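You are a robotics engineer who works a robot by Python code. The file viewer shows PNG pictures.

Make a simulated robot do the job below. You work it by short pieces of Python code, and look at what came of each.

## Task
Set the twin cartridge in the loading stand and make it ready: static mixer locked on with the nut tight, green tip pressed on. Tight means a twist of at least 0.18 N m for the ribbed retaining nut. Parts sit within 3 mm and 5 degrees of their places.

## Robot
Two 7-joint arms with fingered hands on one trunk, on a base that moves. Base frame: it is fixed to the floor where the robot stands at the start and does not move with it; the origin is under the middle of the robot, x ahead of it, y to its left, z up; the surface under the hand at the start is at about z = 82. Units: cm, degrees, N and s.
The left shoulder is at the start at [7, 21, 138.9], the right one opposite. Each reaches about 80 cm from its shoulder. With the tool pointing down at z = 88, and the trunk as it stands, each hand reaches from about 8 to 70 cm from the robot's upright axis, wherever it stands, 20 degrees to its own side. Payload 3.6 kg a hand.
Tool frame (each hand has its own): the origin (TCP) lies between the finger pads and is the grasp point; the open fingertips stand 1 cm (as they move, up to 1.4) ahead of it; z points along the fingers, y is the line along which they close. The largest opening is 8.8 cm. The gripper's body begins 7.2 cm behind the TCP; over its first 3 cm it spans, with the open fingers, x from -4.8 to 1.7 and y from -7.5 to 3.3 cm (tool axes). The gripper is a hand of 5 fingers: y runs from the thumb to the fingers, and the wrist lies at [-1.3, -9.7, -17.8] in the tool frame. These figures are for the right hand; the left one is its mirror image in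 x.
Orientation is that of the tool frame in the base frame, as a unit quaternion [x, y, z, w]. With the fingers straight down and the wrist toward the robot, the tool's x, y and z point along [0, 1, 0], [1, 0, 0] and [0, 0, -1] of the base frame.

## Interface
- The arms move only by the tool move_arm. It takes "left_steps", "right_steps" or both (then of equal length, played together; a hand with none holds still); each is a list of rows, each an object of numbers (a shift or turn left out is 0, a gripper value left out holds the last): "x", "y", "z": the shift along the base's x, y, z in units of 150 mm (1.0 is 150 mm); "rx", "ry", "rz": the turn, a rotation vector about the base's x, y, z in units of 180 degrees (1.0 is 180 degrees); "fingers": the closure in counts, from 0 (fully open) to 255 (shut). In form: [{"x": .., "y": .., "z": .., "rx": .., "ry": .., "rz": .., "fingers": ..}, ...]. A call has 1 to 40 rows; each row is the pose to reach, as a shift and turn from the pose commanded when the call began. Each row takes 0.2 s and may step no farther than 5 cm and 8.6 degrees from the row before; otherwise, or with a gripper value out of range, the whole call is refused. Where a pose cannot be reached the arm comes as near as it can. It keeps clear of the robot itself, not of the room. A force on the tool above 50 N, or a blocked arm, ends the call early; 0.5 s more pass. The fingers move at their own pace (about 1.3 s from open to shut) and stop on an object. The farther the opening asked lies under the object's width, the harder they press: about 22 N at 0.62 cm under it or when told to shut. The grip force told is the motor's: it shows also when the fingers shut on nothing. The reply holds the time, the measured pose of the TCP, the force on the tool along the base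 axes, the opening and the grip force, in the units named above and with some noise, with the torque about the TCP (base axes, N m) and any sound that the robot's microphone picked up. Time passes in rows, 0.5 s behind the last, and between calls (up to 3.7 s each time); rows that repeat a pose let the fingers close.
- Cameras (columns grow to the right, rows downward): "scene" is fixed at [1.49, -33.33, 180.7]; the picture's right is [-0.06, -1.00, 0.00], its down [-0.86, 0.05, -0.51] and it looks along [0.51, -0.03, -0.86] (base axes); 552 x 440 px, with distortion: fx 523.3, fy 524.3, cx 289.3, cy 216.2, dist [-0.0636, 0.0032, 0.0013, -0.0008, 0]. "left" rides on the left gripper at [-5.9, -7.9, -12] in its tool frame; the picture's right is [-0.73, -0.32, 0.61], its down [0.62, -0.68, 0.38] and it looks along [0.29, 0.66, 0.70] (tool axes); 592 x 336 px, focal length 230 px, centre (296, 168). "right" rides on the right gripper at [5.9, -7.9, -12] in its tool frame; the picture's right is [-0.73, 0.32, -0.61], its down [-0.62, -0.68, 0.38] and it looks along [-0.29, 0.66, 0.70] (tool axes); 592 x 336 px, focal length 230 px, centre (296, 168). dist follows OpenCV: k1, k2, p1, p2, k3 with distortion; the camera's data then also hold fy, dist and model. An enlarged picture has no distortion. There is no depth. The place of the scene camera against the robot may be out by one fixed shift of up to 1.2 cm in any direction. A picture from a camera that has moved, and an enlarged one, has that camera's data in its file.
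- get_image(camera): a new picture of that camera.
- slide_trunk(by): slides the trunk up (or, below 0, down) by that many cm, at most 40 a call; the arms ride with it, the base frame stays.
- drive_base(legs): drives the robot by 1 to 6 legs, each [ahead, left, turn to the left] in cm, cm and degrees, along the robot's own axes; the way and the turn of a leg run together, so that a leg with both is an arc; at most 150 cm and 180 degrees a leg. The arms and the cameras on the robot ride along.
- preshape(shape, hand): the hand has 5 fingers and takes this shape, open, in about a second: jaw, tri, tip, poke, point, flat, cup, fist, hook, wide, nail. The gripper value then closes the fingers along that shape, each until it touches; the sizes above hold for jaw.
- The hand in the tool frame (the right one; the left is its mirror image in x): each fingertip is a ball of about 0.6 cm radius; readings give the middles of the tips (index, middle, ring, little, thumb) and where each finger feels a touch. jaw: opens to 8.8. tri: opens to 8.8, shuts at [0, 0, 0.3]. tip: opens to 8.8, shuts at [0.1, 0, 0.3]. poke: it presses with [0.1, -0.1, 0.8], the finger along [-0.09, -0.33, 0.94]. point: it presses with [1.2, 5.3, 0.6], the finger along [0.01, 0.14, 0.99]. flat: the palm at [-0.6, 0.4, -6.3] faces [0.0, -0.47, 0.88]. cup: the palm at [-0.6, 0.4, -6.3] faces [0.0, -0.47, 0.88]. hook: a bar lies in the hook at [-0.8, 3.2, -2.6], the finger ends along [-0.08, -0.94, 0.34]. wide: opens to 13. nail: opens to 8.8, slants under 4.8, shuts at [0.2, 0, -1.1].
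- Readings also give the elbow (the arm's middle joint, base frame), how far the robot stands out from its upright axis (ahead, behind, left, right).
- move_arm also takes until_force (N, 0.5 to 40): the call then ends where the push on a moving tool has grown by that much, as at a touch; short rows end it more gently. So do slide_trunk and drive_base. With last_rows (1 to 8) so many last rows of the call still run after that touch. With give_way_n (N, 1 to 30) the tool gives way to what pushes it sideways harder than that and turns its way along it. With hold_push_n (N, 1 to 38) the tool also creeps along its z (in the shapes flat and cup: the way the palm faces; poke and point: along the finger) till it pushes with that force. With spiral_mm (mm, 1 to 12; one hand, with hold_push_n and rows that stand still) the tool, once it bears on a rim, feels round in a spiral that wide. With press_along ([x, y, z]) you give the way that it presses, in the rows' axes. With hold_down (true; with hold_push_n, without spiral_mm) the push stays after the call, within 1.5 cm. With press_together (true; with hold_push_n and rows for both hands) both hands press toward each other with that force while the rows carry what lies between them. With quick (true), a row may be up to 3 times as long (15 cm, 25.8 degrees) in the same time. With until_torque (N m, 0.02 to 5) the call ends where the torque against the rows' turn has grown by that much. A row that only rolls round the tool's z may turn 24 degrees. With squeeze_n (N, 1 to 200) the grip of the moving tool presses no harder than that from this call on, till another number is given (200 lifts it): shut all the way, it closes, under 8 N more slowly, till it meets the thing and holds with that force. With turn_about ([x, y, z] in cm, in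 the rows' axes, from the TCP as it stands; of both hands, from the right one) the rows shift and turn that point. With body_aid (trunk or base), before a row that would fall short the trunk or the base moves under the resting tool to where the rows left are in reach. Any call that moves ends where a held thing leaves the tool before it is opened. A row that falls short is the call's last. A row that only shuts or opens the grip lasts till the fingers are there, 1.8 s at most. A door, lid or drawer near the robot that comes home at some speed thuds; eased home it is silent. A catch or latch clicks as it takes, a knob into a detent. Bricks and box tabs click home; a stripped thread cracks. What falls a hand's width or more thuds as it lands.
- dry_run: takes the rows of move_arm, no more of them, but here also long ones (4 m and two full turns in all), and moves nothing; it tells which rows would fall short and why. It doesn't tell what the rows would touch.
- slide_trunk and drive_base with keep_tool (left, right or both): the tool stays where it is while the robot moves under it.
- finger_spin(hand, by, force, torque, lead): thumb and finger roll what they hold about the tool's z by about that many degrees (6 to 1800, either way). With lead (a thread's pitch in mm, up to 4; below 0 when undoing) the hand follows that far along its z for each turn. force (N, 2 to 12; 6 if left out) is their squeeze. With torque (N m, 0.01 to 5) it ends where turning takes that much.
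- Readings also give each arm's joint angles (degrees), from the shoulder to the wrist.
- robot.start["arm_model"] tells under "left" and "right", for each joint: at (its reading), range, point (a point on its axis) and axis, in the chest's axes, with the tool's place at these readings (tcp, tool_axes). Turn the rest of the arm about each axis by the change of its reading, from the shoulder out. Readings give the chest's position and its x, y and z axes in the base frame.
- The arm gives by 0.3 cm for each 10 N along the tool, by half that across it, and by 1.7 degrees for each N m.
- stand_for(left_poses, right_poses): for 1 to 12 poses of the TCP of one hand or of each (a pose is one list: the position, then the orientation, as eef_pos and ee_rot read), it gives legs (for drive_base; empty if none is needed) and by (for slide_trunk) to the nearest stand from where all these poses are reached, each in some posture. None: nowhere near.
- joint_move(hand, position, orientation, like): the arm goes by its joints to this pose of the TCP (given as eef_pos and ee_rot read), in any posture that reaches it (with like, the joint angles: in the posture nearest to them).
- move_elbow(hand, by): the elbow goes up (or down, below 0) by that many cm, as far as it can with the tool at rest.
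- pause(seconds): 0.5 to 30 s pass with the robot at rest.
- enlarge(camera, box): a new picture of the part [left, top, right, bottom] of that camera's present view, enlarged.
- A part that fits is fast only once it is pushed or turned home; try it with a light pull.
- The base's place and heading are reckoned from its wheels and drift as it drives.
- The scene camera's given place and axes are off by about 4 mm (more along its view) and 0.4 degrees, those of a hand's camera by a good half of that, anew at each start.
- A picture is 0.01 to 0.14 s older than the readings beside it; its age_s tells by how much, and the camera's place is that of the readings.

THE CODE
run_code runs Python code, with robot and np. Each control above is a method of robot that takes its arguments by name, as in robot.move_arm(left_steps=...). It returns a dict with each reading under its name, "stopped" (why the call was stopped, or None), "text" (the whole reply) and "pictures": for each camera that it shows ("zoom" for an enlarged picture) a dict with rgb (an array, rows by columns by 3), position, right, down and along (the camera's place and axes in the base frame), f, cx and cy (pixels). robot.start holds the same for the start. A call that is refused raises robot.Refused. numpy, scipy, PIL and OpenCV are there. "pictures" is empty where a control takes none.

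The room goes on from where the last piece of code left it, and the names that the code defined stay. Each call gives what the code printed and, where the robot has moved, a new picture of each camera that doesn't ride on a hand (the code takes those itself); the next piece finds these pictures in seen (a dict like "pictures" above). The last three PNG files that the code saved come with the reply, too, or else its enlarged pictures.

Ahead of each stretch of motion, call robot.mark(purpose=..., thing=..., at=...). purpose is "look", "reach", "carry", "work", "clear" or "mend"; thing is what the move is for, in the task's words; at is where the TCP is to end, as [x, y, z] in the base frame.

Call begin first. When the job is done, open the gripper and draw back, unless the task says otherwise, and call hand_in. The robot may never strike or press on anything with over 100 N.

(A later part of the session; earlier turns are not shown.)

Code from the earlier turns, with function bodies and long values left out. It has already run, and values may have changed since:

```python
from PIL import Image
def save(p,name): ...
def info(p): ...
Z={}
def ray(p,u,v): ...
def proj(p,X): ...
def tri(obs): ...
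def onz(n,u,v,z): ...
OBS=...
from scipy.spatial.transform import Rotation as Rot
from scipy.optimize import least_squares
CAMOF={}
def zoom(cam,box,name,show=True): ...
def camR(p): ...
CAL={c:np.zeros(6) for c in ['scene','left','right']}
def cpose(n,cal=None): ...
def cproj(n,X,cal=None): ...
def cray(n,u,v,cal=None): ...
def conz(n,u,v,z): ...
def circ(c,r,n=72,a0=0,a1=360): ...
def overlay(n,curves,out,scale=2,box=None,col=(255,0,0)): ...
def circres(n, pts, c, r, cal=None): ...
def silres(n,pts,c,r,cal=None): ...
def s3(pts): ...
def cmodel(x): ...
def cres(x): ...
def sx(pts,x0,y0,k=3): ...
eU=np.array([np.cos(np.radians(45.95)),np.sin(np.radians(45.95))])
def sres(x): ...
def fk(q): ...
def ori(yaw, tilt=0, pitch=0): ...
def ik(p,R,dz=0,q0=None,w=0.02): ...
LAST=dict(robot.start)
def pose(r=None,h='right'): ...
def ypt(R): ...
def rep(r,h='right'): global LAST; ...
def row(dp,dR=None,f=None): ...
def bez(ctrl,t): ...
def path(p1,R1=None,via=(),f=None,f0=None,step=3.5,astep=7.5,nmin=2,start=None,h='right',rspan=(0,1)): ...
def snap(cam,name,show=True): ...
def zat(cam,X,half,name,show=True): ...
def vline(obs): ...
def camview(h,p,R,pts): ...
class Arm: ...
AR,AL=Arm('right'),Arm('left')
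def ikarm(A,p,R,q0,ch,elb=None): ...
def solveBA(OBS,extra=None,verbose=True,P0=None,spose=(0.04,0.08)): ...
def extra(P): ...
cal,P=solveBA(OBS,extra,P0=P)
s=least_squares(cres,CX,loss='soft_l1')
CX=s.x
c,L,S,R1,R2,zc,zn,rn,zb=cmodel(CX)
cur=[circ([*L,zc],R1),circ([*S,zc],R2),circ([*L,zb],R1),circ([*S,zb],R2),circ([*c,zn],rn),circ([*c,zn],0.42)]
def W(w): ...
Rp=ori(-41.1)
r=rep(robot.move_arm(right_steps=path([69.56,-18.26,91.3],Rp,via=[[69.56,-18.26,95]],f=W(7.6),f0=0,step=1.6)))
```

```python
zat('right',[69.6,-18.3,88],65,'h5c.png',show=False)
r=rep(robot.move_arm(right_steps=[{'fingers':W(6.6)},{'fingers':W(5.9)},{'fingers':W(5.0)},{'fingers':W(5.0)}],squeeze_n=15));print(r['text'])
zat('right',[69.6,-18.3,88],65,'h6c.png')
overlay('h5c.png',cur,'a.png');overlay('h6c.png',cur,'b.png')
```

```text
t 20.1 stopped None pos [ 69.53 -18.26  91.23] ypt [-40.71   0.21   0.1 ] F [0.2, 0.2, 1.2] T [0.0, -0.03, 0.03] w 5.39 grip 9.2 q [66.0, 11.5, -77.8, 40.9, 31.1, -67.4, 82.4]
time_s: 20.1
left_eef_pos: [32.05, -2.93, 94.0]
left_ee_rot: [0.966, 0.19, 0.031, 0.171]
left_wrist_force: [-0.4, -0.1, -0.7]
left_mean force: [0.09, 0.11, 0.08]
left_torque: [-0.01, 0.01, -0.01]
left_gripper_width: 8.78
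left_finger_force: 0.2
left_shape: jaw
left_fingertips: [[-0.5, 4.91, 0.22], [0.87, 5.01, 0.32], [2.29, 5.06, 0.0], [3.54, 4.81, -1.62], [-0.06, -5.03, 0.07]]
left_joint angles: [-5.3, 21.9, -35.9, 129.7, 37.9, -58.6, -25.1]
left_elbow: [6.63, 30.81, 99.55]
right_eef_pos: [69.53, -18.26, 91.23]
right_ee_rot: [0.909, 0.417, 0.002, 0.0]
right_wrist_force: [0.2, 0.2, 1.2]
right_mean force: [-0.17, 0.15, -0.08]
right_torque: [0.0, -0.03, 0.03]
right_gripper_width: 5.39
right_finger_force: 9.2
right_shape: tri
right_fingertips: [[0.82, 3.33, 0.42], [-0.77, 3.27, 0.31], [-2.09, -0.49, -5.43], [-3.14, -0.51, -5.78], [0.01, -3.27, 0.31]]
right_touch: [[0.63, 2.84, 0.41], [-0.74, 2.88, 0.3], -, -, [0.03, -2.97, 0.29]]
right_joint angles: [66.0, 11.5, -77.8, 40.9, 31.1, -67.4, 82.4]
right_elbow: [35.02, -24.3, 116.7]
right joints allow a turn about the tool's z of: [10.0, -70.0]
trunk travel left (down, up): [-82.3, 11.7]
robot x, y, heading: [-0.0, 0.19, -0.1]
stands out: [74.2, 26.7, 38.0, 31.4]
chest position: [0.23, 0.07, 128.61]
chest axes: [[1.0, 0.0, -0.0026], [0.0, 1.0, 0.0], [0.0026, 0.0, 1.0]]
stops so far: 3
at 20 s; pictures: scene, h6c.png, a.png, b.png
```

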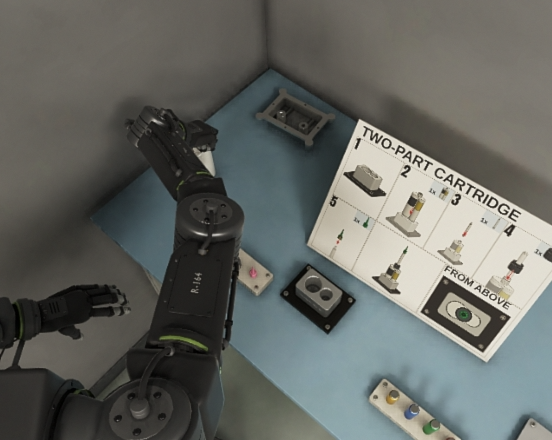

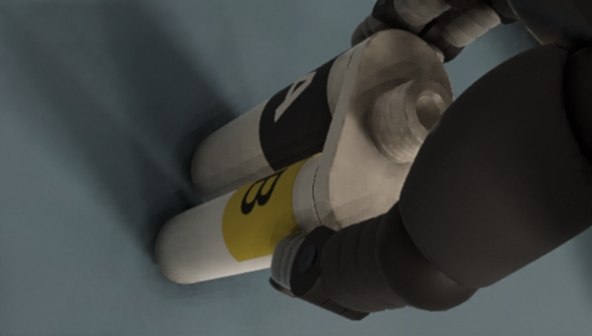

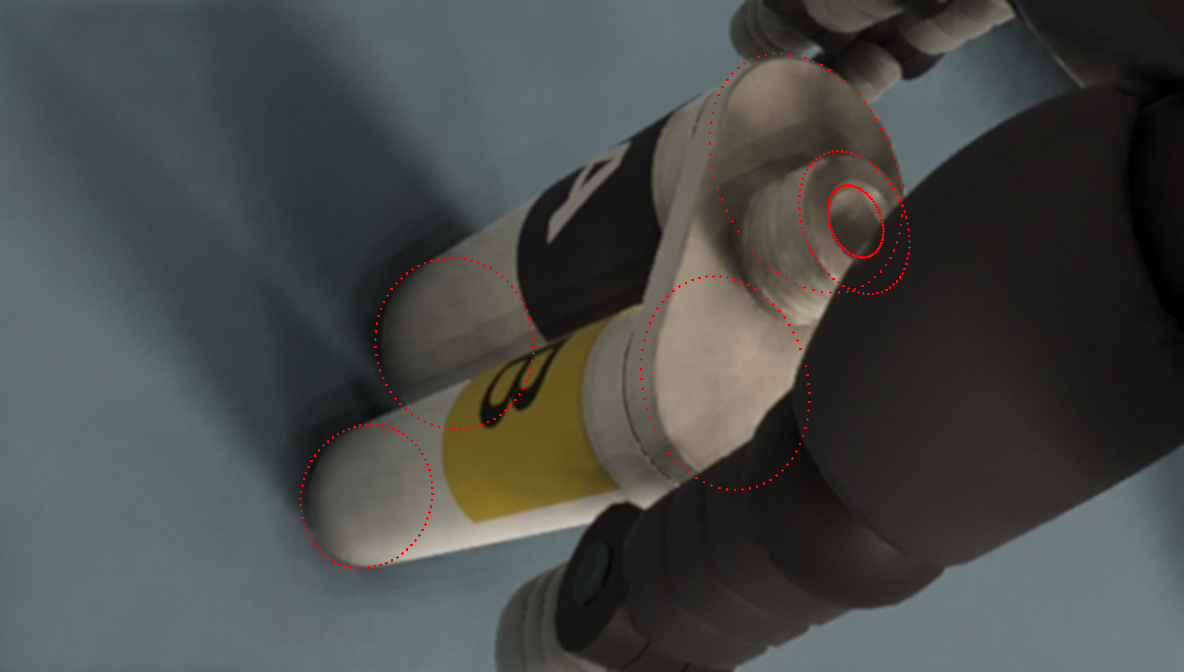

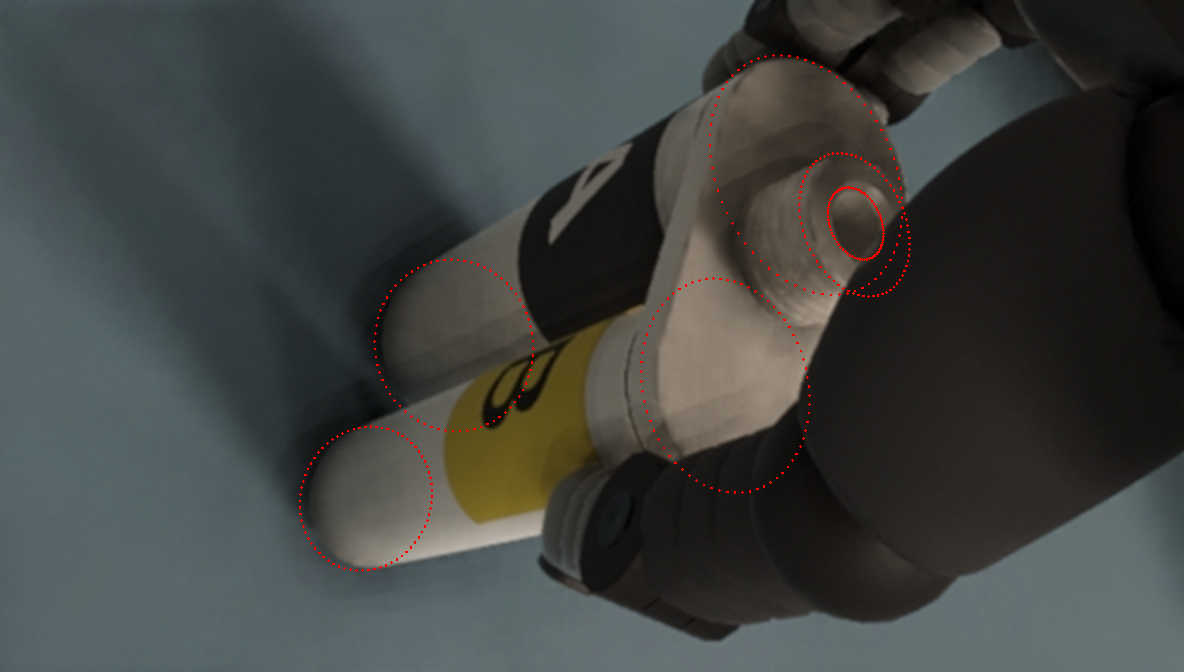

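```python
SC=(P['hlarge']*1.77+P['hsmall']*1.38)/3.15;print(SC,np.degrees(np.arctan2(*(P['hlarge']-P['hsmall'])[1::-1])))
robot.mark(purpose='carry',thing='twin cartridge',at=[38.75,-41.55,92.6])
r=rep(robot.move_arm(right_steps=[row([0,0,0],f=W(4.4)),row([0,0,0.4]),row([0,0,1.0])],squeeze_n=16))
r=rep(robot.slide_trunk(by=9));print(r.get('right_touch'))
zat('right',pose()[0]-[0,0,3.2],65,'h7c.png')
Rs=ori(45.95)
rows=path([SC[0],SC[1],98.0],Rs,via=[[52,-31,102.5],[SC[0]+1,SC[1]+1,102]])
print(len(rows),robot.dry_run(right_steps=rows)['text'])
for k in (0.1,):
    o=AR.follow(LAST['right_joint angles'],rows,k);print([np.round(x[1][3]).tolist() for x in o[::3]],np.round(o[-1][0]))
```

```text
[ 38.74752683 -41.55359796  87.12166626] 46.6292998451327
t 21.4 stopped None pos [ 69.55 -18.32  92.27] ypt [-40.71   0.21   0.1 ] F [-0.4, 0.3, -2.6] T [0.0, 0.0, -0.01] w 5.22 grip 16.0 q [66.5, 12.8, -77.4, 43.7, 31.3, -69.3, 82.4]
t 23.2 stopped None pos [ 69.61 -18.32 101.04] ypt [-40.87   0.1    0.05] F [0.0, 0.1, -1.4] T [0.03, 0.01, -0.01] w 5.22 grip 16.3 q [67.0, 12.9, -79.0, 43.6, 32.5, -68.9, 82.9]
[[0.59, 3.0, 0.34], [-0.7, 2.85, 0.3], None, None, [-0.01, -2.85, 0.29]]
16 every row is in reach
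right fingertips at the last pose, as now bent (base frame): [[40.4, -38.8, 97.9], [41.5, -39.8, 97.9], [39.9, -43.4, 103.7], [40.6, -44.2, 104.1], [36.4, -44.1, 97.9]]
[[35.0, -26.0, 126.0], [32.0, -36.0, 127.0], [24.0, -45.0, 129.0], [16.0, -50.0, 133.0], [11.0, -51.0, 135.0], [11.0, -51.0, 135.0]] [ 54.  87. -94.  97. 132. -26. -74.]
at 23 s; pictures: scene, h7c.png
```

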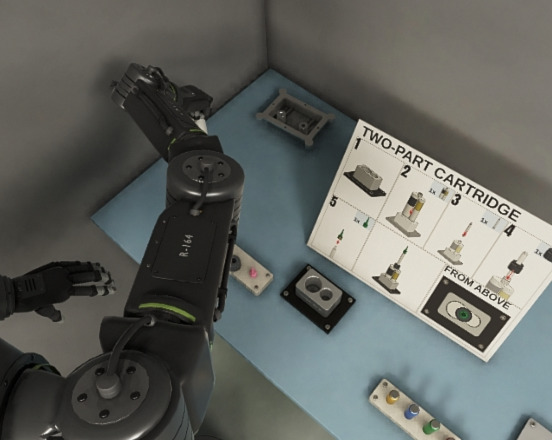

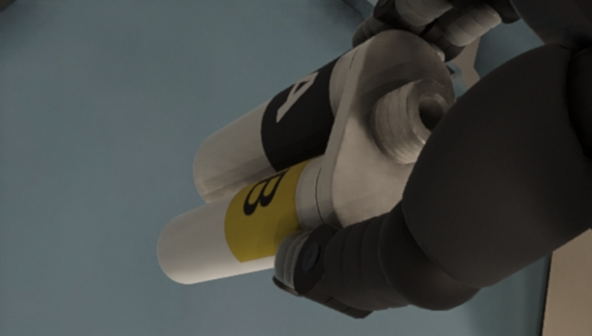

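```python
Rs=ori(46.3)
rows=path([SC[0],SC[1],97.6],Rs,via=[[52,-31,102.5],[SC[0]+1,SC[1]+1,102]])
r=rep(robot.move_arm(right_steps=rows));print(r['right_elbow'],r.get('right_touch'))
zat('right',[SC[0],SC[1],88.5],50,'h8c.png');zat('left',[SC[0],SC[1],88],28,'l8.png');zat('left',[SC[0],SC[1],94],45,'l8b.png')
```

```text
t 24.7 stopped stopped in row 6 (right hand): the held thing left the tool; the commanded pose is now the measured one pos [ 65.91 -21.08 101.56] ypt [-3.077e+01 -1.000e-02  2.600e-01] F [0.0, 0.3, 0.0] T [0.01, 0.01, 0.01] w 4.24 grip 0.0 q [63.3, 28.4, -78.0, 68.0, 31.4, -69.8, 79.7]
[32.74, -32.96, 125.57] None
at 26 s; pictures: scene, h8c.png, l8.png, l8b.png
```

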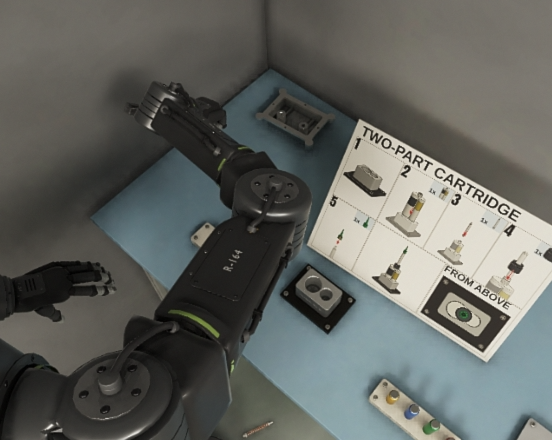

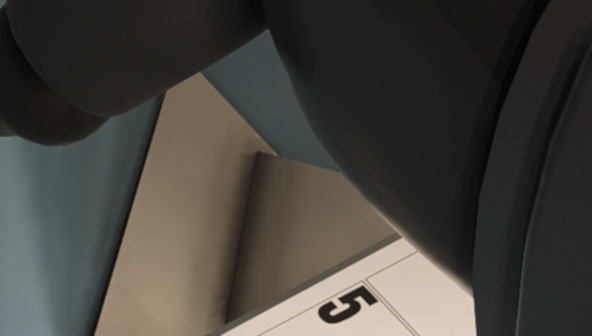

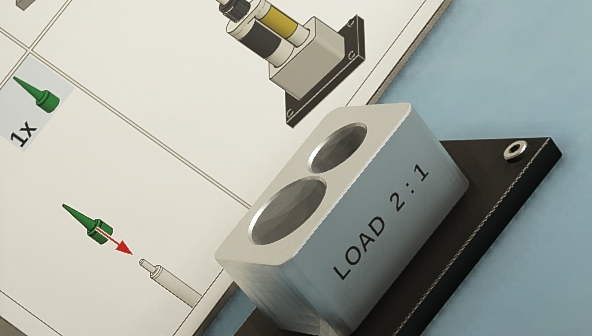

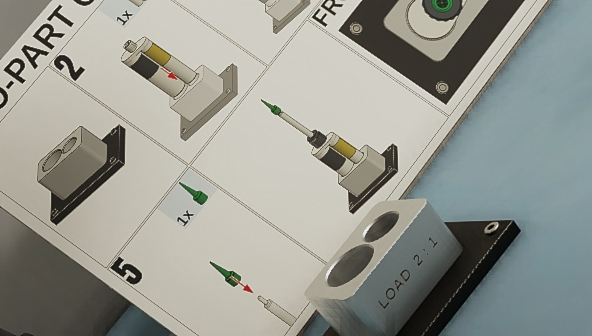

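```python
print(r['text'])
snap('left','m1l.png');snap('right','m1r.png');zoom('scene',[220,395,300,440],'m1s.png')
```

```text
time_s: 24.7
left_eef_pos: [32.1, -2.86, 102.98]
left_ee_rot: [0.966, 0.189, 0.031, 0.171]
left_wrist_force: [-0.8, -0.1, -0.5]
left_torque: [-0.03, 0.02, 0.01]
left_gripper_width: 8.78
left_finger_force: 0.1
left_shape: jaw
left_fingertips: [[-0.5, 4.91, 0.22], [0.87, 5.01, 0.32], [2.29, 5.06, 0.0], [3.54, 4.81, -1.62], [-0.06, -5.03, 0.07]]
left_joint angles: [-5.2, 21.7, -35.8, 129.5, 38.0, -58.7, -25.2]
left_elbow: [6.49, 30.8, 108.35]
right_eef_pos: [65.91, -21.08, 101.56]
right_ee_rot: [0.869, 0.494, 0.001, 0.002]
right_wrist_force: [0.0, 0.3, 0.0]
right_torque: [0.01, 0.01, 0.01]
right_gripper_width: 4.24
right_finger_force: 0.0
right_shape: tri
right_fingertips: [[0.75, 2.82, 0.36], [-0.69, 2.81, 0.28], [-2.06, -0.6, -4.8], [-3.08, -0.7, -5.45], [-0.04, -2.81, 0.26]]
right_joint angles: [63.3, 28.4, -78.0, 68.0, 31.4, -69.8, 79.7]
right_elbow: [32.74, -32.96, 125.57]
right joints allow a turn about the tool's z of: [50.0, -100.0]
trunk travel left (down, up): [-91.2, 2.8]
robot x, y, heading: [-0.01, 0.18, -0.1]
stands out: [70.8, 26.7, 38.0, 40.2]
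chest position: [0.43, 0.06, 137.7]
chest axes: [[1.0, -0.0002, -0.0033], [0.0002, 1.0, -0.0009], [0.0033, 0.0009, 1.0]]
stops so far: 3
stopped in row 6 (right hand): the held thing left the tool; the commanded pose is now the measured one
at 26 s; pictures: m1l.png, m1r.png, m1s.png
```

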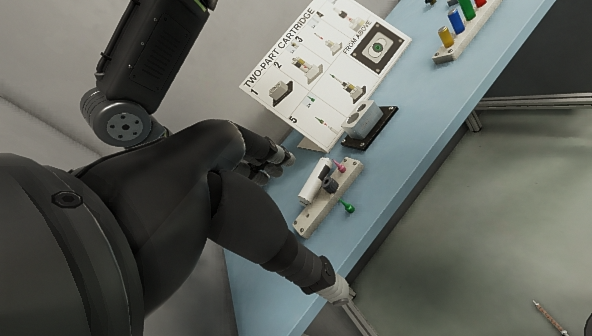

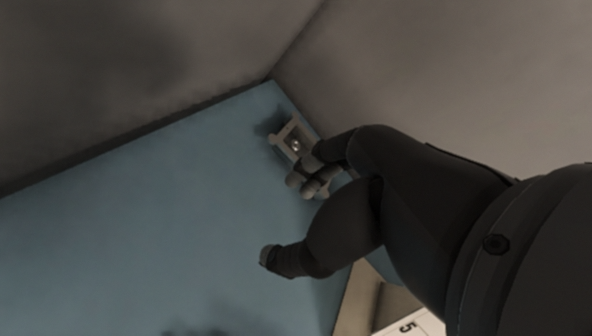

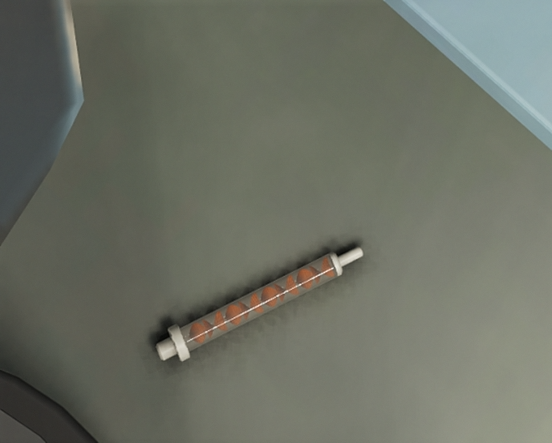

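```python
zoom('left',[280,145,380,235],'m2l.png');zoom('left',[500,280,592,336],'m2f.png');zoom('left',[322,180,372,228],'m2g.png')
Z['m1s0']=seen['scene'];CAMOF['m1s0']='scene'
print(tri([('m1s.png',164,350),('m1l.png',569,336)]),tri([('m1s.png',360,252),('m1l.png',533,301)]))
print(conz('m1s.png',160,351,0.7),conz('m1s.png',362,252,0.5))
```

```text
(array([ 24.73, -19.95,   3.97]), [[-0.77, 0.3, -0.08], [0.77, -0.3, 0.08]]) (array([ 28.75, -29.2 ,   3.04]), [[-0.62, 0.19, -0.09], [0.62, -0.19, 0.09]])
[ 24.53013876 -19.98637255   0.7       ] [ 28.35304734 -29.61646657   0.5       ]
at 26 s; pictures: m2l.png, m2f.png, m2g.png
```

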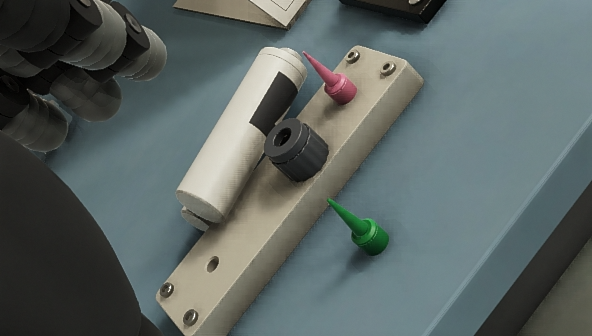

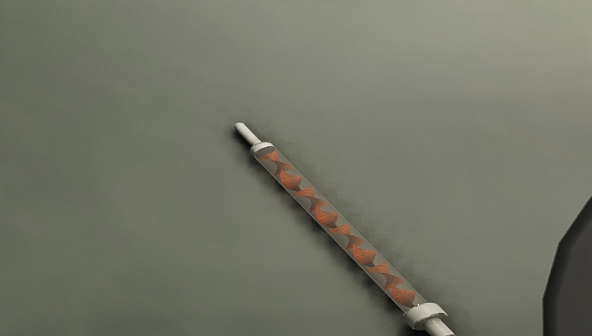

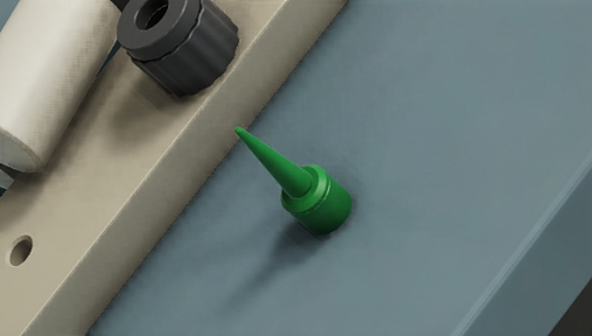

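```python
zoom('left',[298,152,350,212],'m3l.png',show=False)
Image.fromarray(Z['m3l.png']['rgb'][:,140:460]).resize((960,1008),Image.BICUBIC).save('a.png')
for k in ('nut','pink','scr1','scr3'): print(k,cproj('m2l.png',P[k]))
print('green',conz('m2g.png',237,129,82.15+3.95))
zoom('scene',[180,200,290,305],'b.png')
```

```text
nut [282.58733167 135.90702209]
pink [303.96842425  52.91078717]
scr1 [189.78222542 317.06521418]
scr3 [387.59637241  67.93057334]
green [ 42.7742234  -19.56613533  86.1       ]
at 26 s; pictures: a.png, b.png
```

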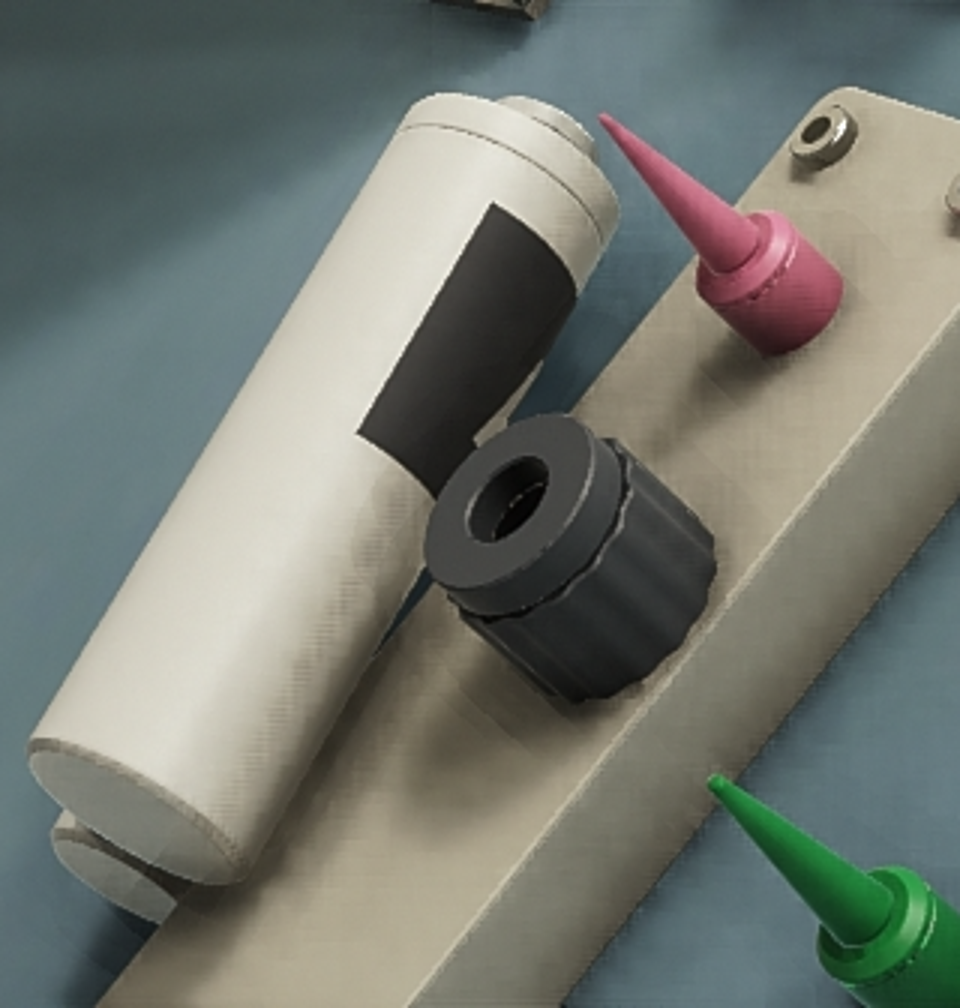

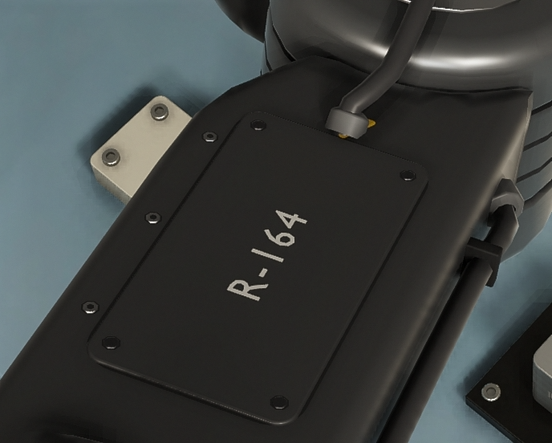

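```python
CA,CB,CR1,CR2,CH_,CN,CRN=1.38,1.77,1.61,1.17,10.4,11.82,0.85
def c3(o,R,cx,z,r,n=361,cy=0):
    a=np.linspace(0,2*np.pi,n);return o+np.stack([cx+r*np.cos(a),cy+r*np.sin(a),np.full(n,z)],1)@R.T
def curveres(n,pts,X):
    uv=cproj(n,X);out=[]
    for q in pts:
        d=np.linalg.norm(uv-q,axis=1);i=min(np.argmin(d),len(uv)-2);t=uv[i+1]-uv[i];t/=np.linalg.norm(t);e=q-uv[i];out.append(e[0]*t[1]-e[1]*t[0])
    return np.array(out)
def cylres(n,pts,a,ax,r):
    out=[]
    for u,v in pts:
        o,d=cray(n,u,v);nn=np.cross(d,ax);nn/=np.linalg.norm(nn);m=np.cross(ax,nn);rng=abs((a-o)@m/(d@m))
        out.append((abs((a-o)@nn)-r)*Z[n]['f']/rng)
    return np.array(out)
def cartcurves(o,R):
    return [c3(o,R,CA,z,CR1,60) for z in (0.08,CH_)]+[c3(o,R,-CB,z,CR2,60) for z in (0.08,CH_)]+[c3(o,R,0,CN,CRN,40),c3(o,R,0,CN,0.42,30)]
eN=np.array([eU[1],-eU[0]]);U3=np.r_[eU,0];N3=np.r_[eN,0];Z3=np.array([0,0,1.])
def mkR(x,z):
    z=np.array(z,float)/np.linalg.norm(z);x=np.array(x,float);x=x-z*(x@z);x/=np.linalg.norm(x);return np.stack([x,np.cross(z,x),z],1)
Rc0=mkR(-0.7*N3+0.7*Z3,-U3)
q3=lambda p:sx(p,140,0)
def lres(x):
    o=x[:3];R=Rot.from_rotvec(x[3:]).as_matrix()@Rc0;n='m3l.png'
    Lc=o+CA*R[:,0];Sc=o-CB*R[:,0]
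    return np.concatenate([curveres(n,q3([(40,738),(100,746),(170,785),(225,830),(247,868)]),c3(o,R,CA,0.12,CR1)),
      curveres(n,q3([(45,790),(110,845),(190,881)]),c3(o,R,CA,0.0,CR1-0.1)),
      curveres(n,q3([(52,850),(90,890),(140,917)]),c3(o,R,-CB,0.0,CR2-0.1)),
      cylres(n,q3([(60,688),(228,415),(380,160),(590,275),(300,785)]),Lc,R[:,2],CR1),
      curveres(n,q3([(415,100),(460,93),(545,122),(600,172),(619,205)]),c3(o,R,CA,CH_-0.05,CR1)),
      curveres(n,q3([(520,97),(560,109),(592,140)]),c3(o,R,0,CN-0.08,CRN)),
      [(Sc[2]-CR2-82.15)/0.03,((Sc+CH_*R[:,2])[2]-CR2-82.15)/0.1]])
s=least_squares(lres,[55,-23,84.5,0,0,0],loss='soft_l1');print(np.round(s.fun,1))
oc=s.x[:3];Rc=Rot.from_rotvec(s.x[3:]).as_matrix()@Rc0
def un_(X): X=np.array(X);return np.round([(X[:2]-SC[:2])@eU,(X[:2]-SC[:2])@eN,X[2]],2)
print(oc,np.round(Rc,3));
for nm,X in dict(Lb=oc+CA*Rc[:,0],Lt=oc+CA*Rc[:,0]+CH_*Rc[:,2],Sb=oc-CB*Rc[:,0],St=oc-CB*Rc[:,0]+CH_*Rc[:,2],neck=oc+CN*Rc[:,2],nut=P['nut'],pink=P['pink'],green=conz('m2g.png',237,129,86.1),scr1=P['scr1'],scr2=P['scr2'],scr4=P['scr4'],sheetTL=P['sheetTL'],sheetBL=conz('r3.png',100,112,82.6),corner=P['corner']).items(): print(nm,np.round(X,2),'u,n,z',un_(X))
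overlay('m3l.png',cartcurves(oc,Rc),'a.png',scale=3,box=[140,0,460,336])
print('tray far edge',un_(conz('m3l.png',*q3([(570,408)])[0],83.7)),un_(conz('m3l.png',*q3([(100,1000)])[0],83.7)))
```

```text
[-0.6  1.7  1.2  0.4 -1.2  0.7  1.9  1.1  3.5  2.4  1.2  0.1 -1.  -0.6
 -0.3 -0.2  0.7  1.2  2.   0.7  0.4  0.7  1.1 -0.5  9.   0.3]
[ 53.15558943 -23.28685607  84.7578886 ] [[-0.678 -0.583 -0.448]
 [ 0.322  0.311 -0.894]
 [ 0.66  -0.75  -0.023]]
Lb [ 52.22 -22.84  85.67] u,n,z [22.82 -3.33 85.67]
Lt [ 47.57 -32.14  85.43] u,n,z [12.9  -0.21 85.43]
Sb [ 54.36 -23.86  83.59] u,n,z [23.57 -1.09 83.59]
St [ 49.7  -33.15  83.35] u,n,z [13.65  2.03 83.35]
neck [ 47.87 -33.85  84.48] u,n,z [11.87  1.2  84.48]
nut [ 46.2  -25.14  86.09] u,n,z [16.98 -6.06 86.09]
pink [ 43.98 -28.96  87.65] u,n,z [12.69 -4.99 87.65]
green [ 42.77 -19.57  86.1 ] u,n,z [ 18.6  -12.39  86.1 ]
scr1 [ 53.17 -17.1   83.92] u,n,z [27.6  -6.64 83.92]
scr2 [ 55.63 -19.47  83.92] u,n,z [27.61 -3.23 83.92]
scr4 [ 43.61 -31.81  83.92] u,n,z [10.38 -3.28 83.92]
sheetTL [ 62.11 -49.97 108.47] u,n,z [ 10.19  22.64 108.47]
sheetBL [ 50.69 -40.26  82.6 ] u,n,z [ 9.24  7.69 82.6 ]
corner [60.41  6.59 82.17] u,n,z [ 49.66 -17.9   82.17]
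tray far edge [15.08 -2.29 83.7 ] [24.93 -2.33 83.7 ]
at 26 s; pictures: a.png
```

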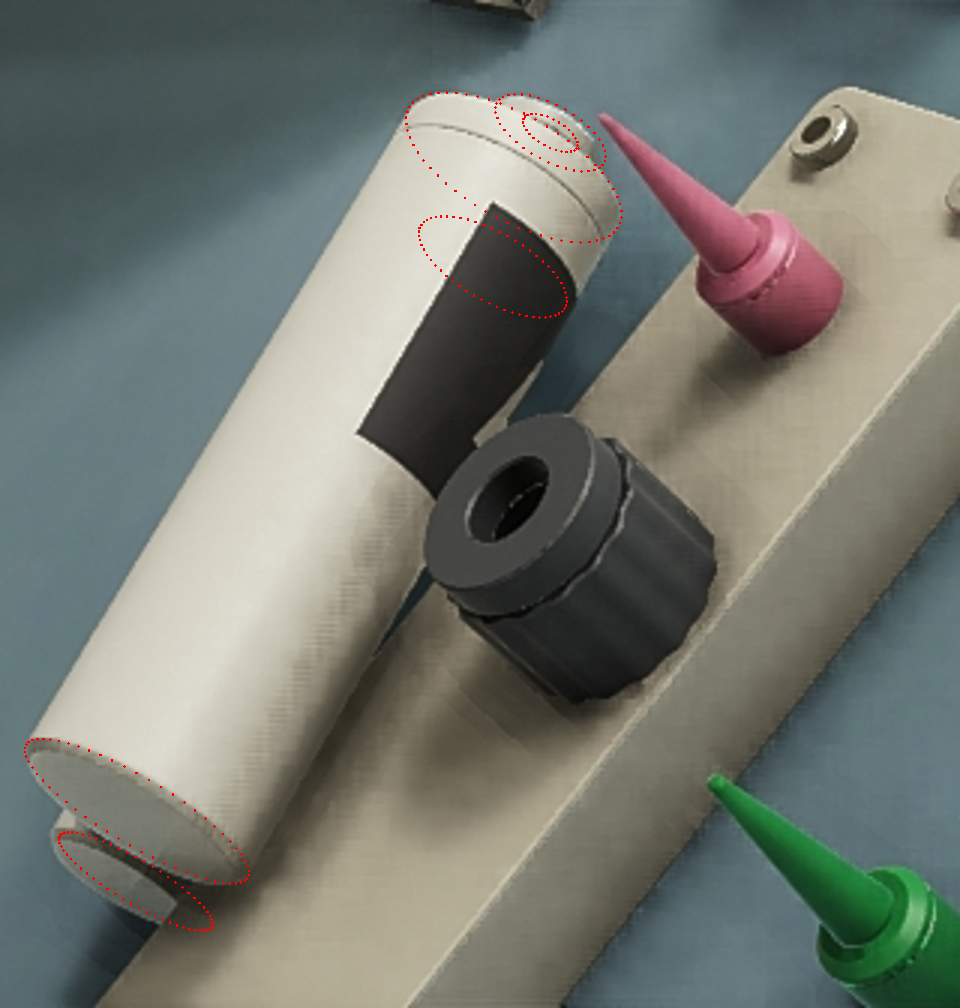

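```python
def lres(x):
    o=x[:3];R=Rot.from_rotvec(x[3:]).as_matrix()@Rc0;n='m3l.png'
    Lc=o+CA*R[:,0];Sc=o-CB*R[:,0]
    return np.concatenate([curveres(n,q3([(40,738),(100,746),(170,785),(225,830),(247,868)]),c3(o,R,CA,0.12,CR1)),
      curveres(n,q3([(45,790),(110,845),(190,881)]),c3(o,R,CA,0.0,CR1-0.1)),
      curveres(n,q3([(52,850),(90,890),(140,917)]),c3(o,R,-CB,0.0,CR2-0.1)),
      cylres(n,q3([(60,688),(228,415),(380,160),(590,275),(300,785)]),Lc,R[:,2],CR1),
      curveres(n,q3([(415,100),(460,93),(545,122),(600,172),(619,205)]),c3(o,R,CA,CH_-0.05,CR1)),
      curveres(n,q3([(520,97),(560,109),(592,140)]),c3(o,R,0,CN-0.08,CRN)),
      [(Sc[2]-CR2-82.15)/0.01,((Sc+CH_*R[:,2])[2]-CR2-82.15)/0.02]])
best=None
for roll in (30,40,50):
    Rc0=mkR(np.cos(np.radians(roll))*np.array([-0.894,0.448,0])+np.sin(np.radians(roll))*Z3,[-0.448,-0.894,0])
    s=least_squares(lres,[53.3,-23.4,84.5,0,0,0]);R_=Rot.from_rotvec(s.x[3:]).as_matrix()@Rc0
    print(roll,round(s.cost,1),np.round(s.x[:3],2),'roll',np.degrees(np.arcsin(R_[2,0])).round(1),'az',np.degrees(np.arctan2(R_[1,2],R_[0,2])).round(1))
    if best is None or s.cost<best[0]: best=(s.cost,s.x[:3],R_,s.fun)
oc,Rc=best[1:3];print(np.round(best[3],1))
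for nm,X in dict(Lb=oc+CA*Rc[:,0],Lt=oc+CA*Rc[:,0]+CH_*Rc[:,2],Sb=oc-CB*Rc[:,0]).items(): print(nm,np.round(X,2),un_(X))
overlay('m3l.png',cartcurves(oc,Rc),'a.png',scale=3,box=[140,0,460,336])
for z in (3,10,20,30): print('base edge',z,[np.round(conz('m1s.png',u,v,z)[:2],1).tolist() for u,v in [(0,371),(50,396),(97,440)]],[np.linalg.norm(conz('m1s.png',u,v,z)[:2]).round(1) for u,v in [(0,371),(50,396),(97,440)]],[np.round(conz('m2f.png',u,v,z)[:2],1).tolist() for u,v in [(590,198),(560,245),(543,300)]])
def Rz(a): return Rot.from_euler('z',a,degrees=True).as_matrix()
def ikw(A,p,R,hd,zc,base=(0,0),q0=None,tries=6,seed=0):
    B=Rz(hd);ch=np.array([base[0],base[1],zc])+B@[0.3,0,0];best=None;rs=np.random.RandomState(seed)
    for i in range(1 if q0 is not None else tries):
        qq=q0 if q0 is not None else A.RNG.mean(1)+rs.uniform(-.4,.4,7)*(A.RNG[:,1]-A.RNG[:,0])*0.7
        q,e=ikarm(A,B.T@(np.array(p)-ch),B.T@R,qq,np.zeros(3))
        m=np.min(np.minimum(q-A.RNG[:,0],A.RNG[:,1]-q));sc=e*50-m
        if best is None or sc<best[0]: best=(sc,q,e,m)
    q=best[1];return q,best[2],best[3],A.fk(q)[2]@B.T+ch
az=np.degrees(np.arctan2(Rc[1,2],Rc[0,2]));YP=az+90;print('pick yaw',YP)
gp=oc+CA*Rc[:,0]+7.1*Rc[:,2]
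Rg=ori(YP,10,8)   # leaning toward the neck end
Rcs=mkR(U3,Z3);ocs=np.array([SC[0],SC[1],83.6])
Rins=Rcs@Rc.T@Rg;pins=ocs+Rcs@Rc.T@(gp-oc);print(ypt(Rins),pins)
for hd in (-30,-45,-60):
  for zc in (132,122,112):
    s_=''
    for p,R in ((gp,Rg),(pins,Rins),(pins+[0,0,5],Rins)):
        q,e,m,ps=ikw(AL,p,R,hd,zc);s_+=' | %s e%.1f m%d elb %s'%(np.round(q).astype(int).tolist(),e,m,un_(ps[3]).round().tolist())
    print(hd,zc,s_)
```

```text
30 55.2 [ 53.44 -23.58  84.48] roll 40.2 az -117.3
40 55.2 [ 53.43 -23.57  84.49] roll 40.3 az -117.3
50 55.2 [ 53.44 -23.58  84.48] roll 40.3 az -117.3
[ 1.1  3.2  2.3  1.  -1.6  1.1  2.4  1.4  4.3  4.2  3.2  1.4 -0.7 -1.3
  0.8 -0.7  0.5  1.9  3.2  1.8  1.6 -0.   1.   0.1  2.1 -1.9]
Lb [ 52.49 -23.09  85.38] [22.83 -2.95 85.38]
Lt [ 47.73 -32.34  85.32] [1.287e+01 5.000e-02 8.532e+01]
Sb [ 54.63 -24.18  83.34] [23.53 -0.66 83.34]
base edge 3 [[23.8, -12.8], [22.6, -15.1], [20.6, -17.2]] [np.float64(27.0), np.float64(27.2), np.float64(26.9)] [[17.0, -25.5], [18.9, -23.5], [20.4, -21.3]]
base edge 10 [[22.9, -13.6], [21.7, -15.8], [19.8, -17.9]] [np.float64(26.6), np.float64(26.9), np.float64(26.7)] [[17.4, -23.5], [19.1, -21.7], [20.5, -19.6]]
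base edge 20 [[21.6, -14.8], [20.5, -16.9], [18.7, -18.8]] [np.float64(26.2), np.float64(26.6), np.float64(26.5)] [[17.8, -20.6], [19.4, -19.0], [20.7, -17.1]]
base edge 30 [[20.3, -16.0], [19.3, -17.9], [17.6, -19.8]] [np.float64(25.8), np.float64(26.3), np.float64(26.4)] [[18.3, -17.8], [19.7, -16.3], [20.9, -14.7]]
pick yaw -27.263794097179613
[-93.7  -80.32   8.  ] [ 39.7070213  -40.56174597  90.7       ]
-30 132  | [36, -1, -61, 60, -14, -65, 63] e0.0 m15 elb [27.0, -36.0, 108.0] | [55, -9, -90, 11, -16, 71, 141] e9.7 m9 elb [23.0, -29.0, 115.0] | [56, -10, -66, 11, 139, -74, -33] e7.5 m6 elb [23.0, -28.0, 116.0]
-30 122  | [80, 5, -117, 79, 36, -71, 98] e0.0 m10 elb [33.0, -26.0, 116.0] | [59, -11, -60, 11, 134, -77, -29] e5.6 m3 elb [23.0, -28.0, 108.0] | [64, -11, -68, 11, 144, -79, -26] e3.8 m2 elb [23.0, -27.0, 110.0]
-30 112  | [101, 4, -124, 90, 53, -69, 101] e0.0 m12 elb [32.0, -25.0, 117.0] | [70, -11, -85, 13, 162, -79, -23] e2.4 m2 elb [24.0, -26.0, 102.0] | [74, -9, -84, 17, 162, -79, -18] e1.3 m2 elb [25.0, -25.0, 104.0]
-45 132  | [15, 0, -23, 79, -32, -65, 44] e0.0 m16 elb [23.0, -39.0, 103.0] | [55, 4, -101, 11, 4, 75, 136] e5.8 m5 elb [23.0, -25.0, 114.0] | [58, 4, -96, 11, -2, 78, 140] e3.4 m3 elb [23.0, -23.0, 115.0]
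-45 122  | [88, 22, -126, 96, 37, -74, 112] e0.0 m7 elb [33.0, -20.0, 119.0] | [60, 5, -80, 15, 162, -79, -33] e1.3 m2 elb [24.0, -22.0, 107.0] | [67, 12, -96, 28, -2, 74, 149] e0.0 m7 elb [27.0, -21.0, 110.0]
-45 112  | [108, 21, -133, 105, 52, -71, 112] e0.0 m9 elb [33.0, -21.0, 119.0] | [74, 19, -102, 45, 4, 66, 151] e0.0 m15 elb [31.0, -21.0, 103.0] | [82, 23, -107, 54, 9, 62, 154] e0.0 m18 elb [33.0, -20.0, 107.0]
-60 132  | [3, 1, -3, 93, -34, -64, 38] e0.0 m16 elb [20.0, -40.0, 102.0] | [49, 19, -88, 14, 0, 79, 134] e2.4 m2 elb [22.0, -20.0, 113.0] | [53, 23, -86, 21, -3, 78, 138] e0.0 m2 elb [24.0, -19.0, 114.0]
-60 122  | [6, -10, 6, 109, -36, -75, 17] e0.0 m6 elb [15.0, -39.0, 92.0] | [59, 36, -93, 47, 3, 65, 140] e0.0 m15 elb [30.0, -18.0, 108.0] | [66, 43, -98, 60, 6, 60, 143] e0.0 m21 elb [33.0, -18.0, 112.0]
-60 112  | [113, 42, -140, 119, 46, -78, 117] e0.0 m3 elb [34.0, -17.0, 119.0] | [74, 47, -103, 69, 8, 56, 146] e0.0 m25 elb [35.0, -17.0, 105.0] | [83, 51, -107, 75, 10, 53, 150] e0.0 m22 elb [37.0, -18.0, 108.0]
at 26 s; pictures: a.png
```

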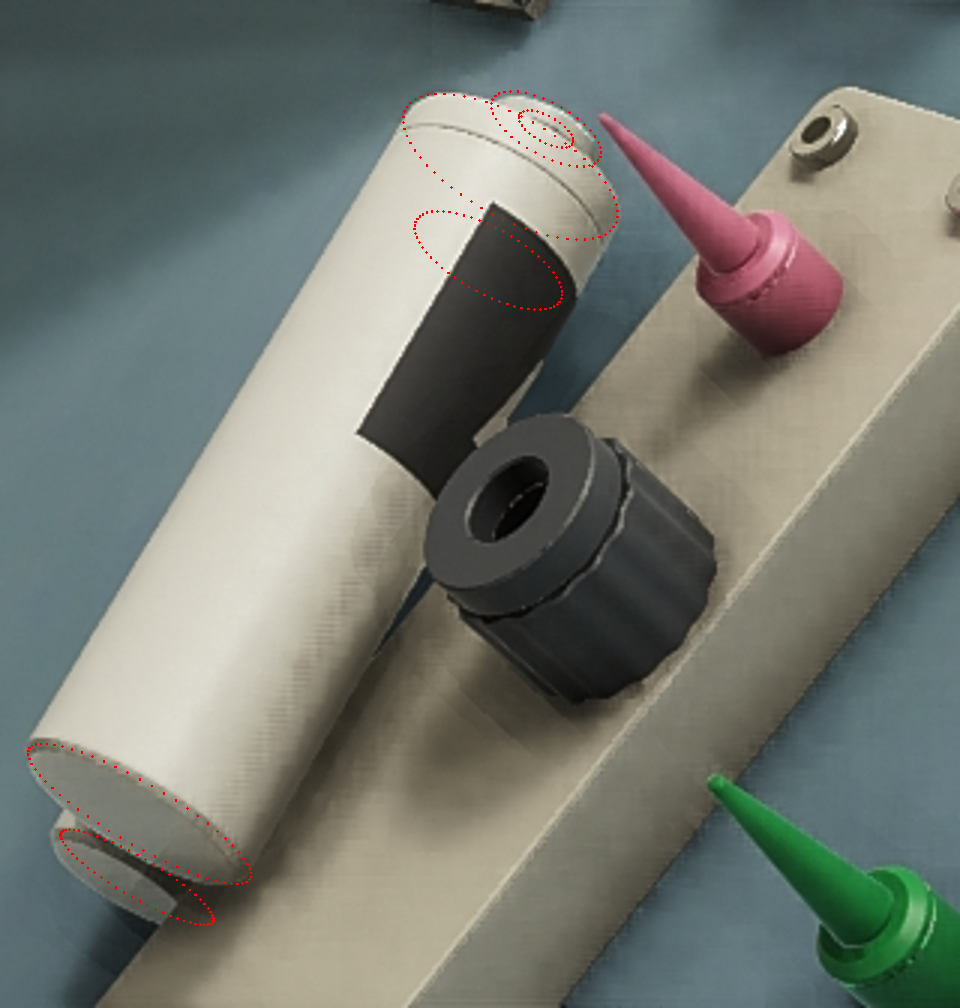

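```python
def tobody(rows,hd):
    B=Rz(hd);out=[]
    for rw in rows:
        dp=B.T@np.array([rw['x'],rw['y'],rw['z']]);rv=B.T@np.array([rw.get('rx',0),rw.get('ry',0),rw.get('rz',0)])
        out.append(dict(x=dp[0],y=dp[1],z=dp[2],rx=rv[0],ry=rv[1],rz=rv[2]))
    return out
def sim(A,q,rows,hd,zc,k=0.1,base=(0,0)):
    B=Rz(hd);ch=np.array([base[0],base[1],zc])+B@[0.3,0,0]
    o=A.follow(q,tobody(rows,hd),k,ch=np.zeros(3));return [(qq,ps@B.T+ch) for qq,ps in o]
def wpose(A,q,hd,zc,base=(0,0)):
    B=Rz(hd);ch=np.array([base[0],base[1],zc])+B@[0.3,0,0];t,R,_,_=A.fk(q);return B@t+ch,B@R
ql=np.array(LAST['left_joint angles'])
for hd,zc in ((-55,119),(-60,122),(-65,122)):
    print('---',hd,zc)
    st=wpose(AL,ql,hd,137.7)
    p1=gp+[0,0,6+137.7-zc]
    o=sim(AL,ql,path(p1,Rg,start=st),hd,137.7);q=o[-1][0];print('above',np.round(q),un_(o[-1][1][3]),'max u',max(un_(x[1][3])[0] for x in o))
    o=sim(AL,q,path(gp,Rg,start=wpose(AL,q,hd,zc),step=1),hd,zc);q=o[-1][0];print('pick',np.round(q),un_(o[-1][1][3]))
    o=sim(AL,q,path(gp+[0,0,8],Rg,start=wpose(AL,q,hd,zc),step=1),hd,zc);q=o[-1][0];print('lift',np.round(q),un_(o[-1][1][3]))
    o=sim(AL,q,path(pins+[0,0,5.5],Rins,start=wpose(AL,q,hd,zc),step=1,astep=4),hd,zc)
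    for x in o[::4]+[o[-1]]: print('   ',np.round(x[0]),un_(x[1][3]),un_(x[1][5]))
```

```text
--- -55 119
above [ 17. -21.   6. 114. -42. -83.   3.] [  9.94 -36.91 110.96] max u 32.78
pick [ 11. -15.   3. 108. -38. -77.  13.] [ 13.3  -38.94  90.37]
lift [ 19. -23.   7. 115. -44. -85.  -0.] [  8.71 -36.12  93.16]
    [ 19. -23.   7. 115. -44. -85.  -1.] [  8.66 -36.1   93.19] [ 11.07 -11.99 109.61]
    [ 21. -24.  10. 116. -39. -87.  -3.] [  8.18 -35.5   93.69] [ 12.13 -11.74 110.32]
    [ 26. -26.  17. 116. -28. -92.  -9.] [  7.13 -33.88  95.05] [ 14.69 -10.82 111.4 ]
    [  32.  -28.   28.  113.  -17. -100.  -14.] [  6.34 -31.52  96.93] [ 17.87  -8.96 111.57]
    [  33.  -19.   27.  107.    5. -107.   -6.] [ 10.39 -29.65  95.67] [ 20.56  -6.49 110.39]
    [ 29.  33. -17.  98.  68. -73.  33.] [ 35.12 -27.74  97.49] [ 22.4   -3.57 108.  ]
    [ 34.  35. -25.  86.  92. -65.  21.] [ 35.52 -26.31  99.03] [ 23.05  -0.42 104.59]
    [ 38.  31. -29.  72. 110. -67.   6.] [ 32.99 -24.7   99.17] [ 22.39   2.54 100.71]
    [ 41.  27. -32.  63. 120. -71.  -3.] [ 31.02 -23.4   99.66] [21.39  4.21 98.25]
    [ 43.  27. -34.  60. 124. -71.  -5.] [ 30.69 -22.99 100.  ] [21.09  4.57 97.69]
--- -60 122
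above [ 12. -17.  10. 116. -39. -80.   6.] [ 10.7  -37.82 109.49] max u 32.32
pick [  7. -11.   7. 109. -36. -74.  16.] [ 14.06 -39.63  92.41]
lift [ 15. -20.  11. 118. -41. -82.   2.] [  9.23 -37.07  94.58]
    [ 15. -20.  11. 118. -41. -82.   2.] [  9.16 -37.05  94.62] [ 11.07 -11.99 109.61]
    [ 16. -20.  14. 118. -36. -84.  -1.] [  8.68 -36.44  95.  ] [ 12.13 -11.74 110.32]
    [ 21. -22.  21. 118. -24. -90.  -8.] [  7.68 -34.73  96.05] [ 14.69 -10.82 111.4 ]
    [ 26. -22.  30. 115. -10. -99. -12.] [  7.52 -32.25  97.18] [ 17.87  -8.96 111.57]
    [ 18.  11.   9. 109.  34. -94.  22.] [ 24.15 -30.75  94.38] [ 20.56  -6.5  110.36]
    [ 21.  38. -13. 100.  70. -67.  32.] [ 36.1  -28.19 100.11] [ 22.4   -3.56 108.  ]
    [ 25.  38. -18.  88.  92. -63.  17.] [ 35.4  -26.69 100.81] [ 23.05  -0.42 104.59]
    [ 30.  34. -22.  74. 110. -67.   3.] [ 32.66 -24.87 100.75] [ 22.39   2.54 100.71]
    [ 34.  31. -26.  64. 120. -71.  -6.] [ 30.72 -23.37 101.23] [21.39  4.21 98.25]
    [ 36.  31. -29.  61. 124. -72.  -8.] [ 30.43 -22.9  101.58] [21.09  4.57 97.69]
--- -65 122
above [ 11. -17.  16. 120. -38. -80.   3.] [  9.56 -37.63 109.21] max u 32.02
pick [  5. -11.  13. 113. -35. -74.  14.] [ 13.21 -39.62  92.14]
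lift [ 14. -19.  18. 122. -40. -82.  -1.] [  7.91 -36.8   94.35]
    [ 14. -20.  18. 122. -40. -82.  -1.] [  7.82 -36.78  94.39] [ 11.07 -11.99 109.61]
    [ 16. -21.  21. 122. -35. -84.  -4.] [  7.19 -36.09  94.84] [ 12.13 -11.74 110.32]
    [ 22. -23.  29. 122. -24. -90. -12.] [  5.63 -34.13  96.2 ] [ 14.69 -10.82 111.4 ]
    [ 31. -25.  42. 119. -14. -99. -20.] [  3.71 -31.08  98.66] [ 17.87  -8.96 111.57]
    [  46.  -28.   61.  113.  -13. -107.  -32.] [  1.09 -27.18 103.38] [ 20.56  -6.49 110.39]
    [107. -11. 138. 104. -61. -82. -80.] [  5.96 -16.1  128.73] [ 22.39  -3.57 108.  ]
    [107.   3. 151.  92. -75. -83. -80.] [ 12.61 -13.46 128.63] [ 23.05  -0.43 104.59]
    [101.  11. 159.  79. -82. -89. -74.] [ 15.75 -12.24 125.08] [ 22.39   2.54 100.71]
    [ 96.  13. 164.  69. -84. -94. -70.] [ 16.76 -11.96 122.21] [21.39  4.2  98.25]
    [ 94.  13. 165.  67. -85. -96. -69.] [ 16.9  -11.94 121.49] [21.09  4.56 97.69]
at 26 s; pictures: none, as the robot has not moved
```

```python
def sm(u): u=np.clip(u,0,1);return u*u*(3-2*u)
def rows_from(poses,start,f=None):
    p0,R0_=start;out=[];prev=np.zeros(3)
    for p,R in poses:
        rv=Rot.from_matrix(R@R0_.T).as_rotvec();out.append(row(p-p0,rv,f))
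    return out
def epath(start,p1,R1,n,via=(),ts=(0,1),ys=(0,1),ps=(0,1)):
    p0,R0_=start;e0=ypt(R0_);e1=ypt(R1);out=[]
    for i in range(1,n+1):
        u=i/n;g=lambda s:sm((u-s[0])/(s[1]-s[0]))
        out.append((bez([p0,*via,p1],g(ps)),ori(e0[0]+(e1[0]-e0[0])*g(ys),e0[1]+(e1[1]-e0[1])*g(ts),e0[2]+(e1[2]-e0[2])*g((0,1)))))
    return out
def margin(A,q): return np.min(np.minimum(q-A.RNG[:,0],A.RNG[:,1]-q))
for hd,zc in ((-55,120),(-60,123),(-65,124),(-70,126)):
  for q0 in ([7,-5,0,109,-30,-74,16],[60,25,-80,100,20,-78,80],[88,25,-126,100,37,-74,112]):
    q,e,m,ps=ikw(AL,gp+[0,0,3],Rg,hd,zc,q0=np.array(q0,float));st=wpose(AL,q,hd,zc)
    o=sim(AL,q,rows_from(epath(st,pins+[0,0,5.5],Rins,40,via=[gp+[0,0,14],pins+[2,4,9]],ts=(0.05,0.7),ys=(0.35,1),ps=(0,1)),st),hd,zc)
    print(hd,zc,np.round(q),'min margin',round(min(margin(AL,x[0]) for x in o)),'at',np.argmin([margin(AL,x[0]) for x in o]),'max u',max(un_(x[1][3])[0] for x in o),np.round(o[-1][0]),'maxstep',np.abs(np.diff([x[0] for x in o],axis=0)).max().round())
```

```text
-55 120 [ 12. -17.   4. 111. -39. -79.   9.] min margin -3 at 11 max u 30.21 [ 42.  25. -31.  58. 121. -73.  -6.] maxstep 7.0
-55 120 [ 101.   35. -135.  111.   42.  -76.  118.] min margin 2 at 2 max u 47.44 [  74.   36. -106.   58.   11.   60.  143.] maxstep 8.0
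-55 120 [ 101.   35. -135.  111.   42.  -76.  118.] min margin 2 at 2 max u 47.44 [  74.   36. -106.   58.   11.   60.  143.] maxstep 8.0
-60 123 [  8. -12.   7. 112. -37. -77.  13.] min margin 1 at 10 max u 29.82 [ 35.  29. -26.  59. 122. -73.  -9.] maxstep 8.0
-60 123 [  94.   43. -132.  112.   35.  -79.  118.] min margin 0 at 2 max u 46.83 [ 65.  42. -97.  59.   6.  60. 143.] maxstep 14.0
-60 123 [  94.   43. -132.  112.   35.  -79.  118.] min margin 0 at 2 max u 46.83 [ 65.  42. -97.  59.   6.  60. 143.] maxstep 14.0
-65 124 [  5. -11.  12. 114. -35. -76.  14.] min margin 2 at 10 max u 29.88 [ 28.  33. -20.  63. 122. -73.  -9.] maxstep 8.0
-65 124 [  95.   49. -136.  114.   33.  -79.  122.] min margin -19 at 21 max u 46.09 [ 57.  50. -87.  63.   0.  59. 143.] maxstep 27.0
-65 124 [  95.   49. -136.  114.   33.  -79.  122.] min margin -19 at 21 max u 46.09 [ 57.  50. -87.  63.   0.  59. 143.] maxstep 27.0
-70 126 [  1.  -8.  17. 115. -33. -74.  16.] min margin 5 at 9 max u 29.56 [ 21.  36. -14.  64. 124. -73. -12.] maxstep 8.0
-70 126 [  93.   55. -138.  115.   29.  -79.  125.] min margin -117 at 39 max u 44.71 [  89.   30. -178.   64. -101.  -85.  289.] maxstep 35.0
-70 126 [  93.   55. -138.  115.   29.  -79.  125.] min margin -117 at 39 max u 44.71 [  89.   30. -178.   64. -101.  -85.  289.] maxstep 35.0
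at 26 s; pictures: none, as the robot has not moved
```

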